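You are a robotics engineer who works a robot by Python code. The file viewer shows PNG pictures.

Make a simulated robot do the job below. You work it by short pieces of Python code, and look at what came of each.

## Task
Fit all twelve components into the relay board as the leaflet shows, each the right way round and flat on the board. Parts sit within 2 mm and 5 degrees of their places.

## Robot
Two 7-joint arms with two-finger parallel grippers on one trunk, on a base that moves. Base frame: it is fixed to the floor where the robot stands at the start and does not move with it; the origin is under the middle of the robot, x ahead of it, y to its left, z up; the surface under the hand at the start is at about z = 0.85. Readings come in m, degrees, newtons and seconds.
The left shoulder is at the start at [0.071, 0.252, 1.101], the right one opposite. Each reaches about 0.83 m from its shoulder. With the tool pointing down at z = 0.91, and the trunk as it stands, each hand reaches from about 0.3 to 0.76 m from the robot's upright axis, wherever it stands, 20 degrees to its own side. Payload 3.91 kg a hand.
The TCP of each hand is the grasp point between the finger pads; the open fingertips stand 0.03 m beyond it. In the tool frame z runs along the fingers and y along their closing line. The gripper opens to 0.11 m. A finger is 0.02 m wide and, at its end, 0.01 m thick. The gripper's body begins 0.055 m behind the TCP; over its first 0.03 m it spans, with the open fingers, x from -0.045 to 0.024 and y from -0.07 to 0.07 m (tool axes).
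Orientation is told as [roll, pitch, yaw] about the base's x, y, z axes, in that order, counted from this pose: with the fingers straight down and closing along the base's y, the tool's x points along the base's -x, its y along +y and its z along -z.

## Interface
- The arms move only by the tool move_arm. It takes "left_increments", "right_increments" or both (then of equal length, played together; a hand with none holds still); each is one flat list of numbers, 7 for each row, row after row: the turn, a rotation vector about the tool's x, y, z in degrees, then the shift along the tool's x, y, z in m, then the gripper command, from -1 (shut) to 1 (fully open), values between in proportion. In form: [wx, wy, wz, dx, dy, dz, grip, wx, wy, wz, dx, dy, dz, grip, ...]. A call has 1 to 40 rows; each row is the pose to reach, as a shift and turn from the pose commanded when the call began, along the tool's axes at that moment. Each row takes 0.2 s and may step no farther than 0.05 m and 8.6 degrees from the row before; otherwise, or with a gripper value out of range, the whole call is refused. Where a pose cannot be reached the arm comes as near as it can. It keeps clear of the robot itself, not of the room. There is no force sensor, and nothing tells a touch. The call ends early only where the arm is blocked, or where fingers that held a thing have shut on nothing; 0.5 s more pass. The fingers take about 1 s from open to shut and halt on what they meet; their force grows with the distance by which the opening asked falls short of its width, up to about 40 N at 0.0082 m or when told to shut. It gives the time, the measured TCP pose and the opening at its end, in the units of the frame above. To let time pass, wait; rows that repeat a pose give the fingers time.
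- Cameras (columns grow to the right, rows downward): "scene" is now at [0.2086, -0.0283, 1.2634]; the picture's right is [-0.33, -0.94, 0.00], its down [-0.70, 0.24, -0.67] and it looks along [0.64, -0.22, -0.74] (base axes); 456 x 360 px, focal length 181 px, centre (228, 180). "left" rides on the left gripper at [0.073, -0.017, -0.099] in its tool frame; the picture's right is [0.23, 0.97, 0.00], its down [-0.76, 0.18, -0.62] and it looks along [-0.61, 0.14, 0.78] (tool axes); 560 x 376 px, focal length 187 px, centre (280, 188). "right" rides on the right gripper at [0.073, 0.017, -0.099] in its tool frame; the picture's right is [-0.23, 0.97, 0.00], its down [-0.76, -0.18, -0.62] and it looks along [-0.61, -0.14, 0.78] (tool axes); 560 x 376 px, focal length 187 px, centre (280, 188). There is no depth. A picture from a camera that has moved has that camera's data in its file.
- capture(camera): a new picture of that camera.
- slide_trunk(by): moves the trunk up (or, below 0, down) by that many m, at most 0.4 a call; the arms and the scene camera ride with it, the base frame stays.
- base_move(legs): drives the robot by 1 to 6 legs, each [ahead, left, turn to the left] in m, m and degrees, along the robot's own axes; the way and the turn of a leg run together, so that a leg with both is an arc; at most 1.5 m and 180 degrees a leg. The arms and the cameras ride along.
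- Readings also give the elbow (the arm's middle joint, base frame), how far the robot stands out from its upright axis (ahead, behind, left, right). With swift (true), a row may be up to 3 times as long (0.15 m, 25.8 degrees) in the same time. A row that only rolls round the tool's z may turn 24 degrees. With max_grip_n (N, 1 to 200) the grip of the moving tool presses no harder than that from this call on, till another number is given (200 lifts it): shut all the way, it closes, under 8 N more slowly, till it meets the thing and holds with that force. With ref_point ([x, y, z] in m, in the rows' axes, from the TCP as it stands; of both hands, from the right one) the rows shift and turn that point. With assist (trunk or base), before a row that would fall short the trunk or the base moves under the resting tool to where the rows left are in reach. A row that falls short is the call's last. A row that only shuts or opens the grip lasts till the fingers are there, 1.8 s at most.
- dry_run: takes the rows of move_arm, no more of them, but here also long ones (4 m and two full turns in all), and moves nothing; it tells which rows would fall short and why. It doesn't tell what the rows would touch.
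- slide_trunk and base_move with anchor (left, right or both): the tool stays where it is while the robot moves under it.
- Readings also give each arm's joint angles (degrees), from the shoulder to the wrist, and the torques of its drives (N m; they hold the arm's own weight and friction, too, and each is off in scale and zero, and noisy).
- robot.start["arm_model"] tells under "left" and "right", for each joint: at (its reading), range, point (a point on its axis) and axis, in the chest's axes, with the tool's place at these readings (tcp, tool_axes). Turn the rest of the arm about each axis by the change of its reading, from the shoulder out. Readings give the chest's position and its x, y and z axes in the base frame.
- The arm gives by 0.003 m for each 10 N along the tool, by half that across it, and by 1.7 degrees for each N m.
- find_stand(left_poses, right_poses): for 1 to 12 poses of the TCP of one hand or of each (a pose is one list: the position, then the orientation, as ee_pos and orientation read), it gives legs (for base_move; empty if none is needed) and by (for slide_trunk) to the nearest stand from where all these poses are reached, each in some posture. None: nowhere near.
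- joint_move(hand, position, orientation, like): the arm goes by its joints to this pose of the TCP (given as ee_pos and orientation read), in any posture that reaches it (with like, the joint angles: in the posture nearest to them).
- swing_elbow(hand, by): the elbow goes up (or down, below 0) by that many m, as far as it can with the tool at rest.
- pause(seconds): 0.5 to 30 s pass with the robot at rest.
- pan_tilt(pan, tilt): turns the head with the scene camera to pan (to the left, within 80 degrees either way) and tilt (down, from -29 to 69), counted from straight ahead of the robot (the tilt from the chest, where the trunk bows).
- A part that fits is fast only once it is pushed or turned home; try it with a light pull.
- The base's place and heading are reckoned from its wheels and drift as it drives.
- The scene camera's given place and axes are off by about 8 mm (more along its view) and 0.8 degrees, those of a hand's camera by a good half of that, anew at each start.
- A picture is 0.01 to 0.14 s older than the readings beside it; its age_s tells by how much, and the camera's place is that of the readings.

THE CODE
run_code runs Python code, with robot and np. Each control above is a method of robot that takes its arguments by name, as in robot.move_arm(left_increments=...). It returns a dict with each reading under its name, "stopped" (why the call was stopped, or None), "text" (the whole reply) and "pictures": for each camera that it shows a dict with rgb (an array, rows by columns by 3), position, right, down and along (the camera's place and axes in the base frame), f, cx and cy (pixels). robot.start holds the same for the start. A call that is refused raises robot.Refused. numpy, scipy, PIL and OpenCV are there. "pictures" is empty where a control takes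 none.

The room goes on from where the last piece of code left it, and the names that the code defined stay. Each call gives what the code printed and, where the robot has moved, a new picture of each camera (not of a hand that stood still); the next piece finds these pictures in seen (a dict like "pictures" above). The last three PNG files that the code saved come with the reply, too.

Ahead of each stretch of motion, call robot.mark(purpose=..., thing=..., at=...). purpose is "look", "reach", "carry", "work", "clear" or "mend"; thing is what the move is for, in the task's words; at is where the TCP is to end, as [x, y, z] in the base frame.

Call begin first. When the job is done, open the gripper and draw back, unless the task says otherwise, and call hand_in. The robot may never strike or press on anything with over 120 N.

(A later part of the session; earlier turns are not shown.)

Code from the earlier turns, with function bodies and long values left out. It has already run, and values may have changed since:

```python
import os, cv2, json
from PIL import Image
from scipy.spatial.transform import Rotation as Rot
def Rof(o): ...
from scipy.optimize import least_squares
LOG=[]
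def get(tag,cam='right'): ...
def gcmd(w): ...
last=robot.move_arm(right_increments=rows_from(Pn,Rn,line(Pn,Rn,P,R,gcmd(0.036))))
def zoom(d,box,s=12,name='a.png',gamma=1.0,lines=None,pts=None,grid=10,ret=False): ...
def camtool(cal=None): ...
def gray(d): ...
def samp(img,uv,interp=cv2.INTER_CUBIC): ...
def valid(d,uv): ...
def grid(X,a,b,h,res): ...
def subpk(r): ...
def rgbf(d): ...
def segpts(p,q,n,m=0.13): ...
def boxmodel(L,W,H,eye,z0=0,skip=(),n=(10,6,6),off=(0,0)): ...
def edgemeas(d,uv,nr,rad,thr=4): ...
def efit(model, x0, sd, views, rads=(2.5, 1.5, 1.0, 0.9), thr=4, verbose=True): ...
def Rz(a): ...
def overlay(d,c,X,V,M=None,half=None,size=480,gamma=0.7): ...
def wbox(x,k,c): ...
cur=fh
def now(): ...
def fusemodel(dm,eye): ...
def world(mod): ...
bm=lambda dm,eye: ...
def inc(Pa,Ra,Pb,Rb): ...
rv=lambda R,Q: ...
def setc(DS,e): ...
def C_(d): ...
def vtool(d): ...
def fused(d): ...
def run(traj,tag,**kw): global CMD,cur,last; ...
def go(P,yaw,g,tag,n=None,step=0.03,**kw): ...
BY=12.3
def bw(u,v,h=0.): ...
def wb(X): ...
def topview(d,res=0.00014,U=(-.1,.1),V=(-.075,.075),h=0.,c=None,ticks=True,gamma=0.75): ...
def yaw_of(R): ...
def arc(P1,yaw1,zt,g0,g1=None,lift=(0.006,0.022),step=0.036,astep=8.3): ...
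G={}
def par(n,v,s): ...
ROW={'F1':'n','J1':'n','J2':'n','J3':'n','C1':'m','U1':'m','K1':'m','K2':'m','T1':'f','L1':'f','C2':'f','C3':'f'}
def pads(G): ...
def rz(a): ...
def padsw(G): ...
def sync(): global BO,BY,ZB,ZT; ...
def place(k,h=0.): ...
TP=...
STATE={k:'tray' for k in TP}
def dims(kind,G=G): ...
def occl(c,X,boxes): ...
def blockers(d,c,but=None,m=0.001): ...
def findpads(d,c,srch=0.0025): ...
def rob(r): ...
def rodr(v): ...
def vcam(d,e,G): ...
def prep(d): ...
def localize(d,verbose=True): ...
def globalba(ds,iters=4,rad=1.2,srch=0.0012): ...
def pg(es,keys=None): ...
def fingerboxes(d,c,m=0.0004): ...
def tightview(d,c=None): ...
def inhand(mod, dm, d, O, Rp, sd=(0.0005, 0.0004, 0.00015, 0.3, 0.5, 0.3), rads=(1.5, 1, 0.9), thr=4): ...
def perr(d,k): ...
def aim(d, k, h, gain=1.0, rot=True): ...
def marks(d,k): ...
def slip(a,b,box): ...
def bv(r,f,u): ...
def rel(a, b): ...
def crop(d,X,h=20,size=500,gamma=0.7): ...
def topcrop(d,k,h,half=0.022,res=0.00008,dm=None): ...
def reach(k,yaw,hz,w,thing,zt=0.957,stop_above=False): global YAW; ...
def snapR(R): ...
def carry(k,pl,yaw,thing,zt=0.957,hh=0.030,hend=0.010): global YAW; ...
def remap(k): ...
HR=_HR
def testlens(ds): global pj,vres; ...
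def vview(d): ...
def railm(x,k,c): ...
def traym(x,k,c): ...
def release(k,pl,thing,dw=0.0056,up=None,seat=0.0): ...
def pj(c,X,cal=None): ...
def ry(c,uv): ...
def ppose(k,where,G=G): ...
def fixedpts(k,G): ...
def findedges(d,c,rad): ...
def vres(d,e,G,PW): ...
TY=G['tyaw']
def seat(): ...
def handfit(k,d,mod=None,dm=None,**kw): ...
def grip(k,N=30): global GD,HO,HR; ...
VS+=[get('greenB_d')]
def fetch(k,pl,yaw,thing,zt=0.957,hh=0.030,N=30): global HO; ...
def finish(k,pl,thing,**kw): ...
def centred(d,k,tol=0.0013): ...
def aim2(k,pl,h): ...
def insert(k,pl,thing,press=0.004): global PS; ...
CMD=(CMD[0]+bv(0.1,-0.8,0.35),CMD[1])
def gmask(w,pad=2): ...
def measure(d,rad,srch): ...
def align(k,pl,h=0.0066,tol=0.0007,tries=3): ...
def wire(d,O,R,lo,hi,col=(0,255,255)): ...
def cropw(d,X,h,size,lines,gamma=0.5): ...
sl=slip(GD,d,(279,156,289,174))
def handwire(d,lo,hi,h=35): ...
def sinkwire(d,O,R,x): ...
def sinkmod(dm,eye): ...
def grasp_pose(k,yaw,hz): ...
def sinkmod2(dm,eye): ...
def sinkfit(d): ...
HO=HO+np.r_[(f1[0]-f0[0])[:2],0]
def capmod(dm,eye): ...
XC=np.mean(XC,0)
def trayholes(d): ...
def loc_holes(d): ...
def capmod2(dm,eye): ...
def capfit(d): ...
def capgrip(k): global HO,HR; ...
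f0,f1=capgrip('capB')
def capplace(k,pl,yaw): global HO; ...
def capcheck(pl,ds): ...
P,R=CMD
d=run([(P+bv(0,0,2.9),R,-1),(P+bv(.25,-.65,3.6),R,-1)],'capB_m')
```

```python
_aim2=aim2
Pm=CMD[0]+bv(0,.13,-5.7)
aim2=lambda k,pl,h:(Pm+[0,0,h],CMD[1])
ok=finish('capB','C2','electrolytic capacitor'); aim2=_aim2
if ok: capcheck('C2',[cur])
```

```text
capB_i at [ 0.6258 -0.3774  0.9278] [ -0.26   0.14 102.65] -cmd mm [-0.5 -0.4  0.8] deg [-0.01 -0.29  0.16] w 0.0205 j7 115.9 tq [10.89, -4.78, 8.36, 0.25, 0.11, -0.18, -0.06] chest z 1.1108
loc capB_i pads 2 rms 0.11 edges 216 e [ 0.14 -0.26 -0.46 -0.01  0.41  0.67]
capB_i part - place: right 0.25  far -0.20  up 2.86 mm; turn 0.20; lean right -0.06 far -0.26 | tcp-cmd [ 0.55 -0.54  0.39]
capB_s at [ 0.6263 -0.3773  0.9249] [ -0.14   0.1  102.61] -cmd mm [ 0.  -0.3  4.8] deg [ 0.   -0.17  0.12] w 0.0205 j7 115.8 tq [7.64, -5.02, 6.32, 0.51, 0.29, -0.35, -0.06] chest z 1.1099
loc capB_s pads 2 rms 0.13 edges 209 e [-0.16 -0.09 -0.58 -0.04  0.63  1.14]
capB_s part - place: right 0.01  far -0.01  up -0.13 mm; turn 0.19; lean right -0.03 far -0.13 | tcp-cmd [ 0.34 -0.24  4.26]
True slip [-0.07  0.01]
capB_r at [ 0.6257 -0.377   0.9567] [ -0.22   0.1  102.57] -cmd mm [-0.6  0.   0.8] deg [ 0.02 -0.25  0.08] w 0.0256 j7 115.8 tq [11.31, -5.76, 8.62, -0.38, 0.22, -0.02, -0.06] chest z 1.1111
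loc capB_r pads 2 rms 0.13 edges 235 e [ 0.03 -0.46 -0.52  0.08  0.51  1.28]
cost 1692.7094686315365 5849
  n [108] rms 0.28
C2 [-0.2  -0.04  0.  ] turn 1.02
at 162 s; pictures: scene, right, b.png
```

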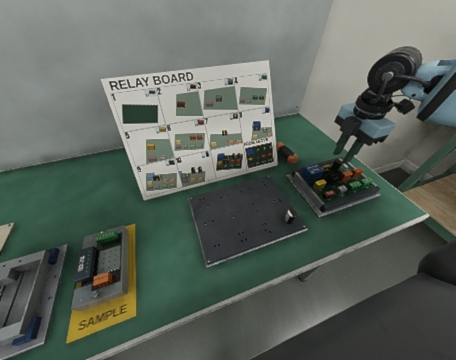

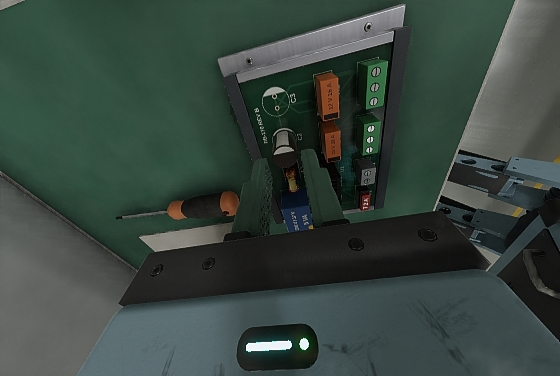

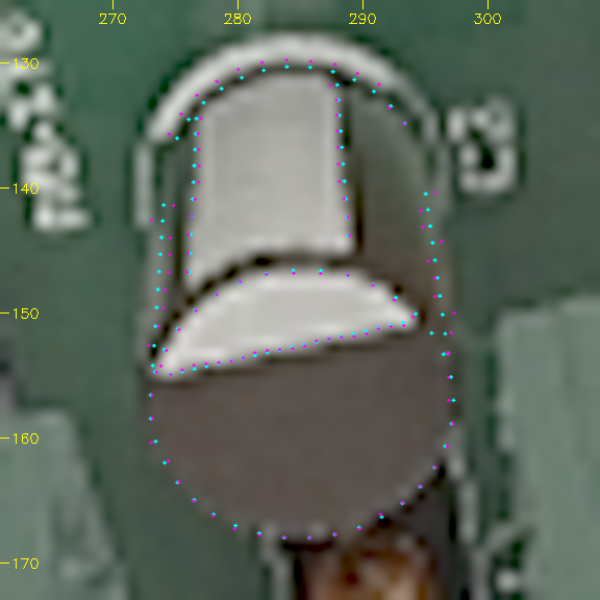

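```python
def aim2(k,pl,h):
    ds=[d for d in LOG if d['cam']=='right' and d['tag'] in(k+'_b',k+'_a')][-3:]
    w=np.array([0.7 if d['tag'].endswith('_b') else 1. for d in ds])
    E=np.average([vtool(d)[0]+vtool(d)[1]@HO-d['cmd'][0]-d['cmd'][1]@HO for d in ds],0,w)
    return place(pl,h)-CMD[1]@HO-0.7*E,CMD[1]
d=reach('capA',TY-270,0.044,0.038,'electrolytic capacitor',zt=0.970)
if d is not None and centred(d,'capA'):
    f0,f1=capgrip('capA'); Image.fromarray(np.hstack([f0[2],f1[2]])).save('a.png')
```

```text
capA_d at [ 0.4854 -0.189   0.9063] [ -0.17   0.13 102.65] -cmd mm [-0.3 -0.2 -0.2] deg [-0.09 -0.2   0.08] w 0.0376 j7 162.7 tq [10.75, -2.21, 7.01, 0.35, 0.06, -0.18, -0.1] chest z 1.1111
loc capA_d pads 0 rms 0.00 edges 51 e [ 0.08  0.06  0.11 -0.04  0.02 -0.18]
part in tool [-0.14 -0.15 43.92] tool [ -0.17   0.13 102.64]
holes capA_d 10 rms 0.07 e [-0.22 -0.18  0.34  0.09  0.24 -0.18] was [ 0.08  0.06  0.11 -0.04  0.02 -0.18]
capA_g at [ 0.4854 -0.1892  0.9063] [ -0.17   0.12 102.62] -cmd mm [-0.3 -0.4 -0.3] deg [-0.08 -0.19  0.06] w 0.0208 j7 162.7 tq [11.03, -2.46, 7.17, 0.62, 0.15, -0.1, -0.05] chest z 1.1111
loc capA_g pads 0 rms 0.00 edges 53 e [-0.35  0.07  0.24 -0.02 -0.04  0.09]
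map: in tool [-0.23 -0.61 44.49] up axis [ 0.12 -0.17]
holes capA_g 10 rms 0.05 e [-0.29  0.03  0.07  0.02  0.04  0.26] was [-0.35  0.07  0.24 -0.02 -0.04  0.09]
HO [-0.2749 -0.5616 44.3202]
  n [87] rms 0.27
capA_d in hand mm [-0.26 -0.11 44.33] +- [0.11 0.09 0.05] up axis deg [ 1.16 -0.7 ] dturn [-0.53 -1.05 -0.59]
  n [80] rms 0.26
capA_g in hand mm [-0.03 -0.48 44.33] +- [0.11 0.1  0.05] up axis deg [0.22 0.19] dturn [ 0.36 -0.1   0.34]
at 166 s; pictures: scene, right, a.png
```

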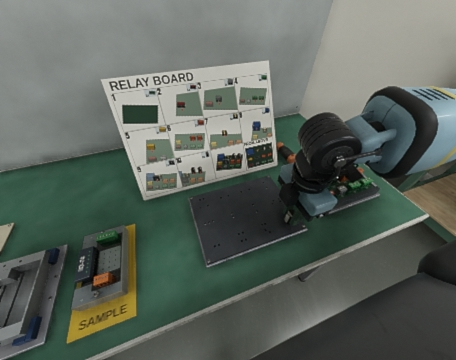

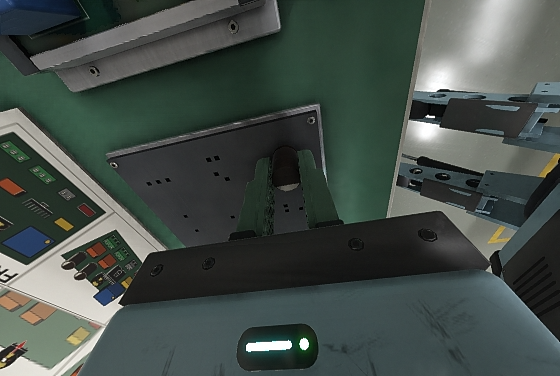

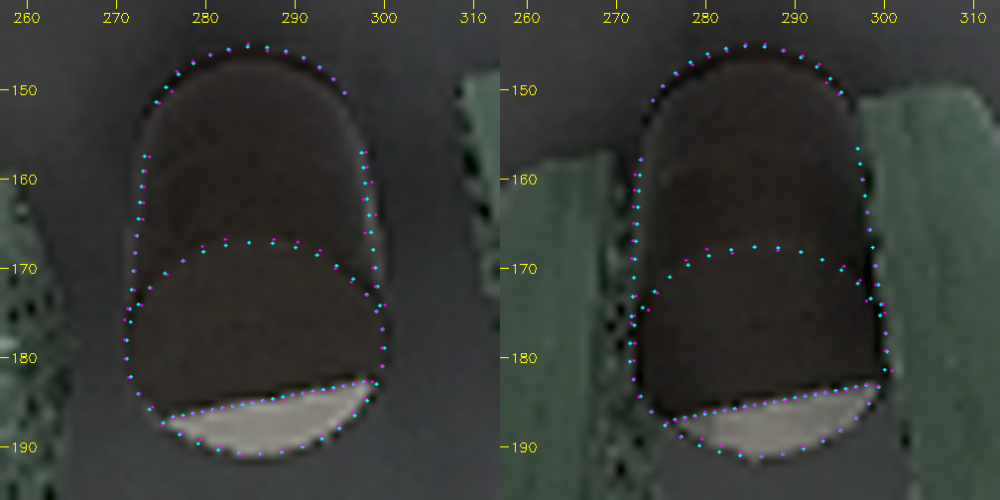

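```python
HO[:2]=[-0.00018,-0.00008]
d=carry('capA','C3',BY-90,'electrolytic capacitor',0.984,0.050); f2=capfit(d); Image.fromarray(np.hstack([f1[2],f2[2]])).save('a.png')
sl=slip(GD,d,(277,180,296,190)); dy=np.degrees(Rot.from_matrix(f2[1]@HR.T).as_rotvec()); print(sl,dy)
if np.abs(f2[0]-HO).max()<0.0006 and np.abs(dy).max()<1.8 and align('capA','C3'):
    if finish('capA','C3','electrolytic capacitor'): capcheck('C3',[cur])
```

```text
right hand would fall short: row 26, 27, 28, 29 (row 26: joint 7 at its end (1 is at the shoulder); short by 0.002 m and 116.0 degrees; another posture of the arm reaches the last pose; with assist the robot looks for a place from which the rows are in reach)
Traceback (most recent call last):
  File "code75", line 3, in <module>
    d=carry('capA','C3',BY-90,'electrolytic capacitor',0.984,0.050); f2=capfit(d); Image.fromarray(np.hstack([f1[2],f2[2]])).save('a.png')
                                                                        ~~~~~~^^^
  File "code70", line 27, in capfit
    def capfit(d): return inhand(capmod2,XC,d,HO,HR,sd=(.0005,.0005,.00005,.3,.5,4),thr=4)
                          ~~~~~~^^^^^^^^^^^^^^^^^^^^^^^^^^^^^^^^^^^^^^^^^^^^^^^^^^^^^^^^^^
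  File "code24", line 20, in inhand
    v=tightview(d,camtool()); x,e,M=efit(m,np.r_[O,0,0,0],sd,[v],rads=rads,thr=thr); R=rodr(np.radians(x[3:]))@Rp
  File "code24", line 11, in tightview
    c=c or C_(d); v=dict(d); B_=fingerboxes(d,c); ey=B_[0][1][:,1]
                    ~~~~^^^
TypeError: 'NoneType' object is not iterable
at 166 s; pictures: scene
```

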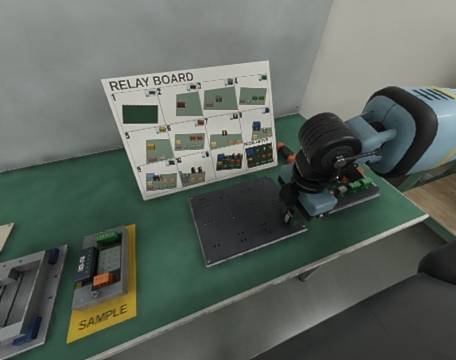

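```python
def rows_from(P0,Rc,traj):
    out=[];pv=np.zeros(3)
    for P,R,g in traj:
        v=np.degrees(Rot.from_matrix(Rc.T@R).as_rotvec()); n=np.linalg.norm(v)
        if n>90 and np.linalg.norm(v*(1-360/n)-pv)<np.linalg.norm(v-pv): v=v*(1-360/n)
        pv=v; out+=list(v)+list(Rc.T@(P-P0))+[g]
    return [float(x) for x in out]
d=carry('capA','C3',BY-90,'electrolytic capacitor',0.984,0.050)
if d is not None:
    f2=capfit(d); Image.fromarray(np.hstack([f1[2],f2[2]])).save('a.png')
    sl=slip(GD,d,(277,180,296,190)); dy=np.degrees(Rot.from_matrix(f2[1]@HR.T).as_rotvec()); print(sl,dy)
    if np.abs(f2[0]-HO).max()<0.0006 and np.abs(dy).max()<1.8 and align('capA','C3'):
        if finish('capA','C3','electrolytic capacitor'): capcheck('C3',[cur])
```

```text
capA_b at [ 0.6335 -0.4129  0.9328] [ -0.31   0.13 -77.39] -cmd mm [-0.7 -0.3 -1.3] deg [-0.02  0.14 -0.03] w 0.0208 j7 -70.6 tq [10.77, -3.79, 8.58, 0.39, 0.11, -0.2, 0.02] chest z 1.1117
loc capA_b pads 0 rms 0.00 edges 204 e [0.49 0.12 1.18 0.33 0.51 0.63]
capA_b part - place: right 0.05  far -0.39  up 9.91 mm; turn 0.01; lean right 0.04 far 0.17 | tcp-cmd [ 0.08 -0.26 -0.09]
  n [87] rms 0.25
capA_b in hand mm [-0.18 -0.56 44.33] +- [0.11 0.09 0.05] up axis deg [0.67 0.23] dturn [ 0.4  -0.56 -0.49]
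[-0.17 -0.06] [ 0.396  -0.5585 -0.4884]
capA_a at [ 0.6342 -0.4124  0.9299] [ -0.25   0.14 -77.35] -cmd mm [-0.2  0.1 -0.8] deg [0.01 0.08 0.01] w 0.0208 j7 -70.6 tq [10.78, -3.14, 8.68, 0.54, 0.11, -0.12, -0.02] chest z 1.1117
loc capA_a pads 0 rms 0.00 edges 198 e [-0.05  0.03  1.08  0.08  0.42  0.24]
capA_a part - place: right -0.26  far -0.12  up 6.91 mm; turn 0.03; lean right 0.03 far 0.10 | tcp-cmd [-0.22 -0.2   0.24]
capA_i at [ 0.6337 -0.4124  0.9259] [ -0.26   0.13 -77.41] -cmd mm [-0.8  0.2 -0.3] deg [-0.01  0.09 -0.05] w 0.0208 j7 -70.6 tq [10.78, -3.73, 8.61, 0.69, 0.08, -0.18, -0.01] chest z 1.1117
loc capA_i pads 0 rms 0.00 edges 198 e [ 0.35 -0.41  0.54  0.15  0.46  0.68]
capA_i part - place: right 0.17  far -0.31  up 2.41 mm; turn -0.01; lean right 0.03 far 0.12 | tcp-cmd [ 0.1  -0.45  0.28]
capA_s at [ 0.6338 -0.4124  0.9232] [ -0.12   0.09 -77.36] -cmd mm [-0.7  0.3  3.4] deg [-0.02 -0.05 -0.  ] w 0.0208 j7 -70.6 tq [7.62, -4.07, 6.21, 0.45, 0.32, -0.34, -0.09] chest z 1.1146
loc capA_s pads 0 rms 0.00 edges 201 e [ 0.3  -0.31  0.87 -0.08  0.27  0.24]
capA_s part - place: right 0.03  far -0.19  up 0.00 mm; turn 0.01; lean right -0.03 far -0.03 | tcp-cmd [-0.08 -0.44  4.28]
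True slip [-0.03 -0.01]
capA_r at [ 0.634  -0.4129  0.9552] [ -0.11   0.08 -77.35] -cmd mm [-0.5 -0.3 -0.9] deg [-0.02 -0.06  0.01] w 0.0265 j7 -70.6 tq [10.76, -3.63, 8.74, 0.34, 0.23, -0.08, -0.08] chest z 1.1133
loc capA_r pads 0 rms 0.00 edges 200 e [-0.09  0.06  1.    0.01  0.16  0.07]
cost 1765.0405915780823 6059
  n [89] rms 0.29
C3 [-0.45 -0.29  0.05] turn 0.8
at 176 s; pictures: scene, right, a.png, b.png
```

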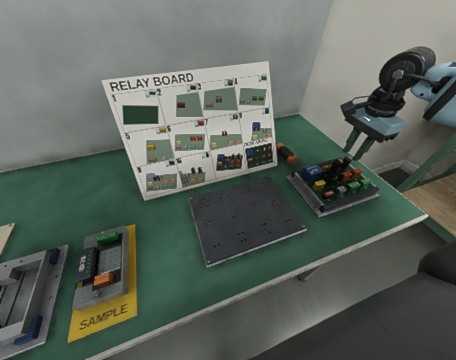

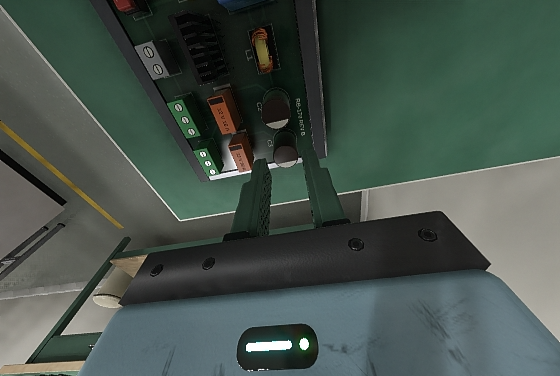

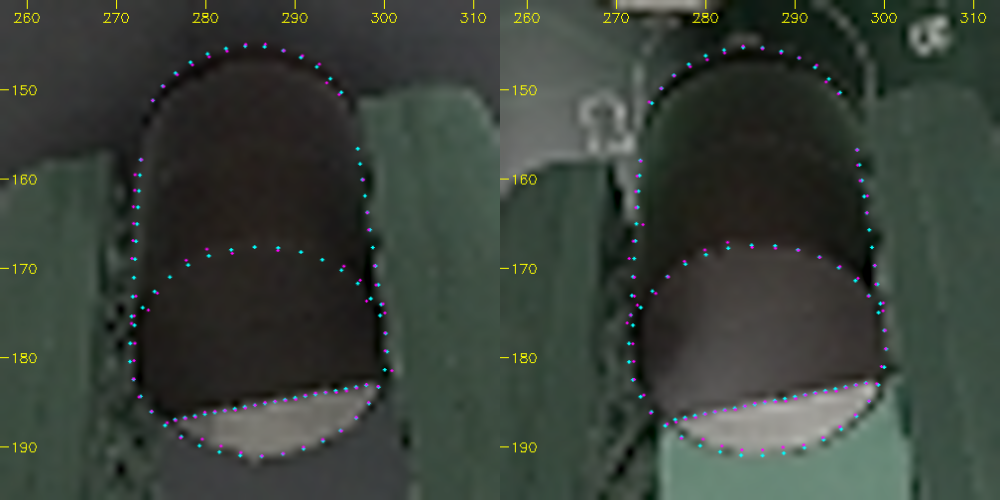

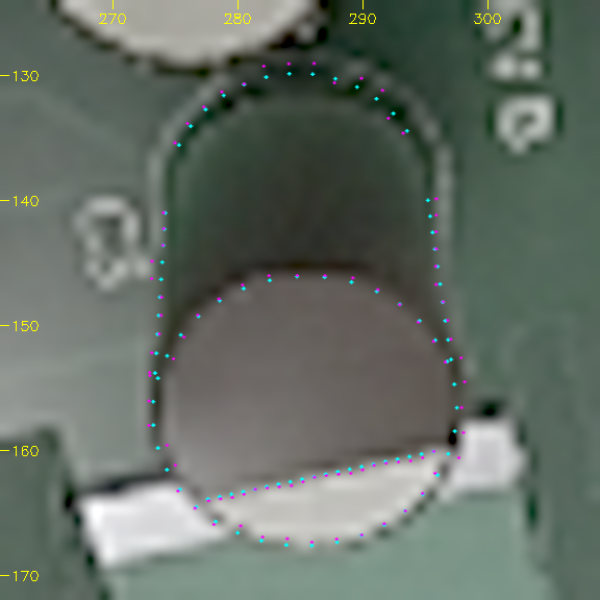

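```python
mk=gmask(0.11); p_,r_=camtool(); best=[]
Xs=np.array([bw(u,v,h) for u in np.linspace(-.085,.085,9) for v in np.linspace(-.06,.06,7) for h in(0,.035)])
for yaw in(-77.5,-60,-45):
  for u in np.arange(0,.1,.01):
    for v in(-.13,-.15,-.17):
        P=bw(u,v,0.125);R=Rof([0,0,yaw]);uv=pj((P+R@p_,R@r_),Xs); ok=(uv[:,0]>2)&(uv[:,0]<558)&(uv[:,1]>2); ok&=~mk[np.clip(uv[:,1].astype(int),0,375),np.clip(uv[:,0].astype(int),0,559)]
        best.append((round(ok.mean(),2),-abs(yaw+77.5),-v,u,yaw))
best.sort(reverse=True); print(best[:4]); _,_,v,u,yaw=best[0]; P=bw(u,-v,0.125)
g0=gcmd(last['right_width']); tr_=arc(P,yaw,P[2],g0,1.0,lift=(0.02,))
t=robot.dry_run(right_increments=rows_from(*CMD,tr_))['text']; print(t)
if t=='every row is in reach':
    robot.mark(purpose='clear',thing='relay board',at=P.tolist())
    d=run(tr_,'end'); YAW=yaw; prep(d); localize(d); VS.append(d); es=globalba(VS,iters=4)
    for k in TP:
        if 'ru'+k in G: print(k,STATE[k],[round(float(G[n+k])*(1 if n=='ab' else 1e3),2) for n in('ru','rv','rh','ab')])
    Image.fromarray(topview(d,0.00015,(-.105,.105),(-.08,.095),h=0.0,gamma=0.6,ticks=False)).save('a.png')
    capcheck('C2',[d,get('capB_r'),get('capA_r')]);capcheck('C3',[d,get('capA_r')])
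    L=[]
    for k,pl in STATE.items():
        dm=dims(TP[k][3])+[0,0,.0005]; lo,hi=np.r_[-dm[:2]/2,0],np.r_[dm[:2]/2,dm[2]]
        if k=='sink': lo,hi=(-.0174,-.0029,0),(.0174,.0087,.038)
        if k=='choke': lo,hi=(-.013,-.008,0),(.013,.008,.004)
        if k=='fuse': lo,hi=(-.014,-.006,0),(.014,.006,.011)
        if k[:3]!='cap': L+=wire(d,place(pl),rz(BY-90),lo,hi)
    Image.fromarray(cropw(d,bw(0,0,.015),100,1200,L,0.55)).save('b.png')
```

```text
[(np.float64(0.81), -17.5, 0.13, np.float64(0.02), -60), (np.float64(0.79), -17.5, 0.17, np.float64(0.02), -60), (np.float64(0.79), -17.5, 0.15, np.float64(0.02), -60), (np.float64(0.77), -32.5, 0.13, np.float64(0.05), -45)]
every row is in reach
end at [ 0.4645 -0.4091  1.0049] [  0.2   -0.14 -60.01] -cmd mm [-0.6 -0.6  0.1] deg [-0.02 -0.24 -0.01] w 0.1098 j7 -74.5 tq [4.04, -6.76, 7.21, -0.3, 0.26, -0.16, -0.04] chest z 1.1117
loc end pads 0 rms 0.00 edges 219 e [ 0.03  0.05  0.08  0.    0.11 -0.17]
cost 1824.9554836722505 6283
grey J1 [-0.01, 0.19, 0.04, -0.15]
relayA K2 [-0.07, -0.23, -0.38, -0.47]
greenA J3 [0.11, -0.45, -0.08, -0.2]
relayB K1 [0.59, -0.4, -0.09, -0.22]
trafo T1 [0.2, 0.49, -0.25, -0.92]
yellow C1 [-0.24, 0.22, 0.17, -0.07]
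greenB J2 [-0.28, 0.11, -0.06, -0.09]
  n [89, 108, 85] rms 0.28
C2 [-0.2  -0.13 -0.14] turn 1.0
  n [30, 89] rms 0.27
C3 [-0.38 -0.45 -0.05] turn 0.78
at 178 s; pictures: scene, right, a.png, b.png
```

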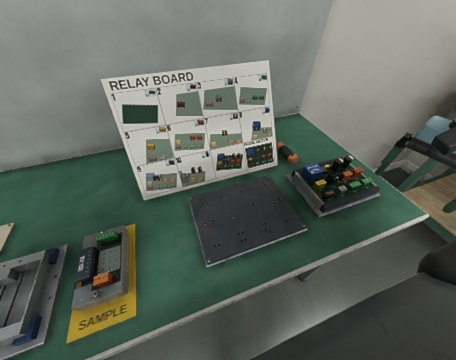

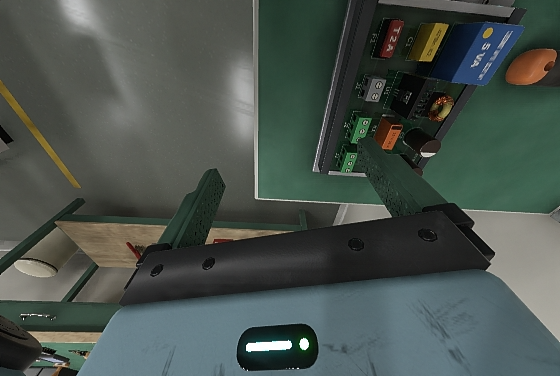

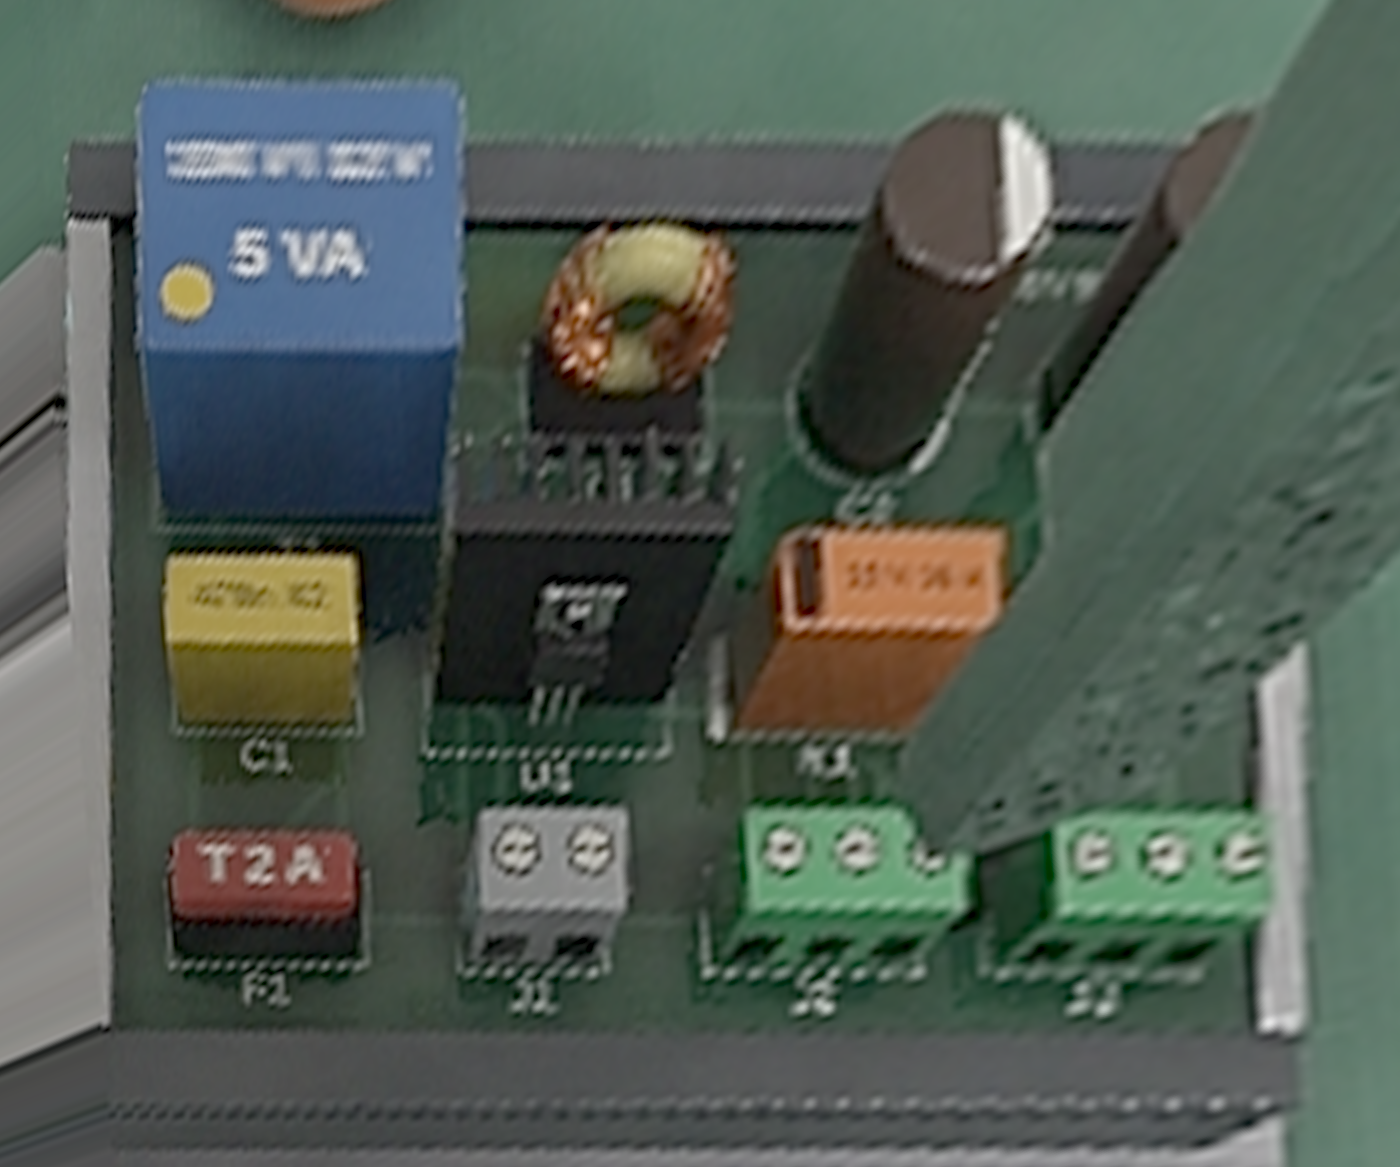

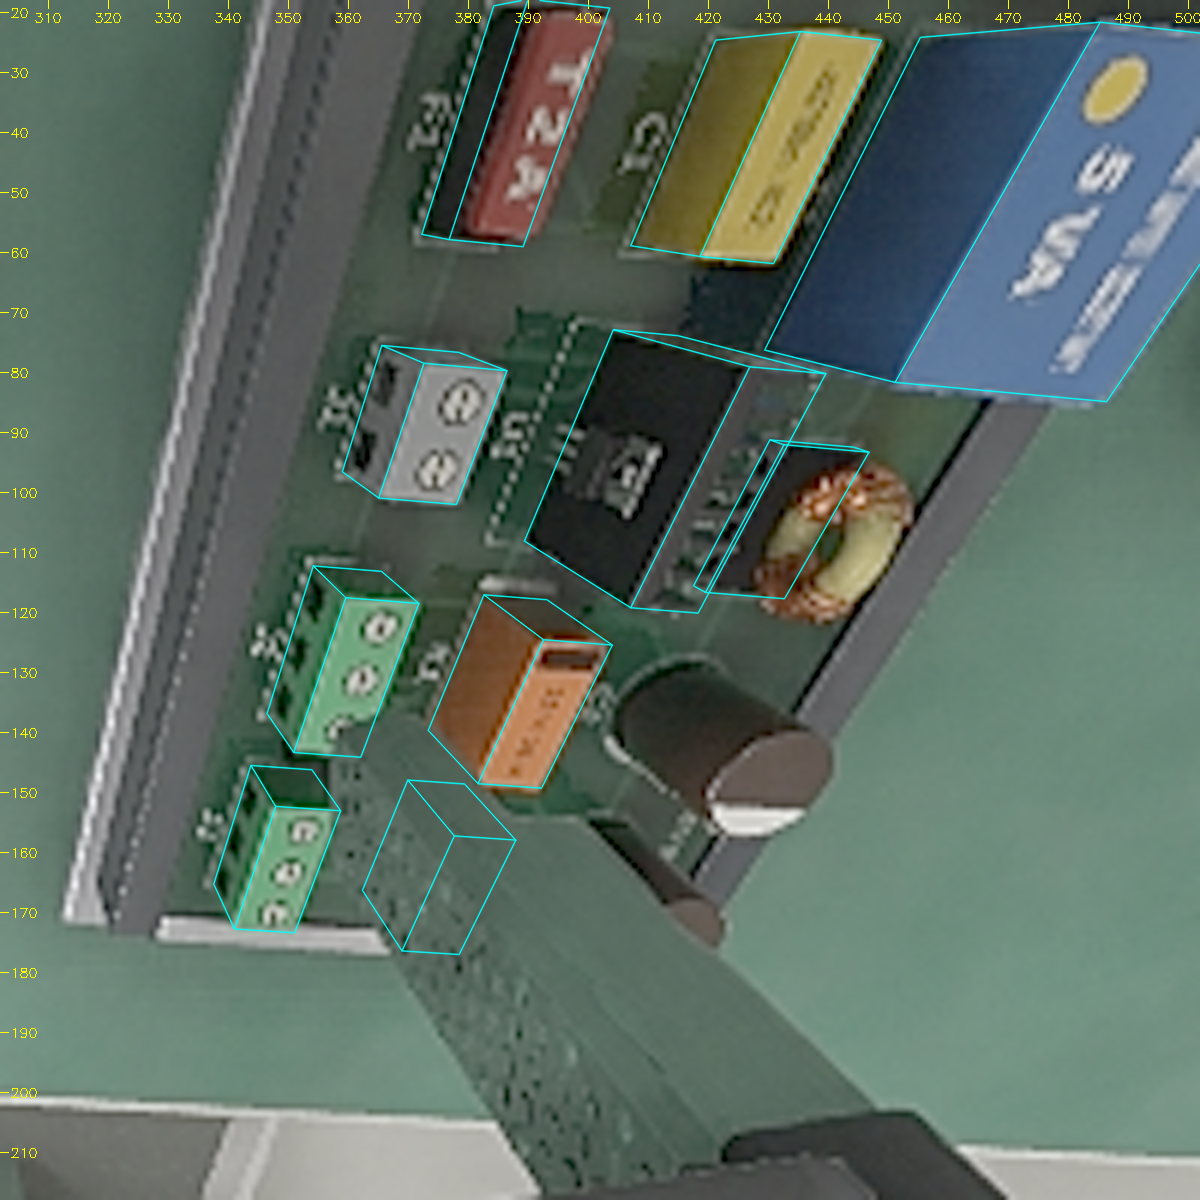

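Request:
hand_in()

```text
Handed in.
```

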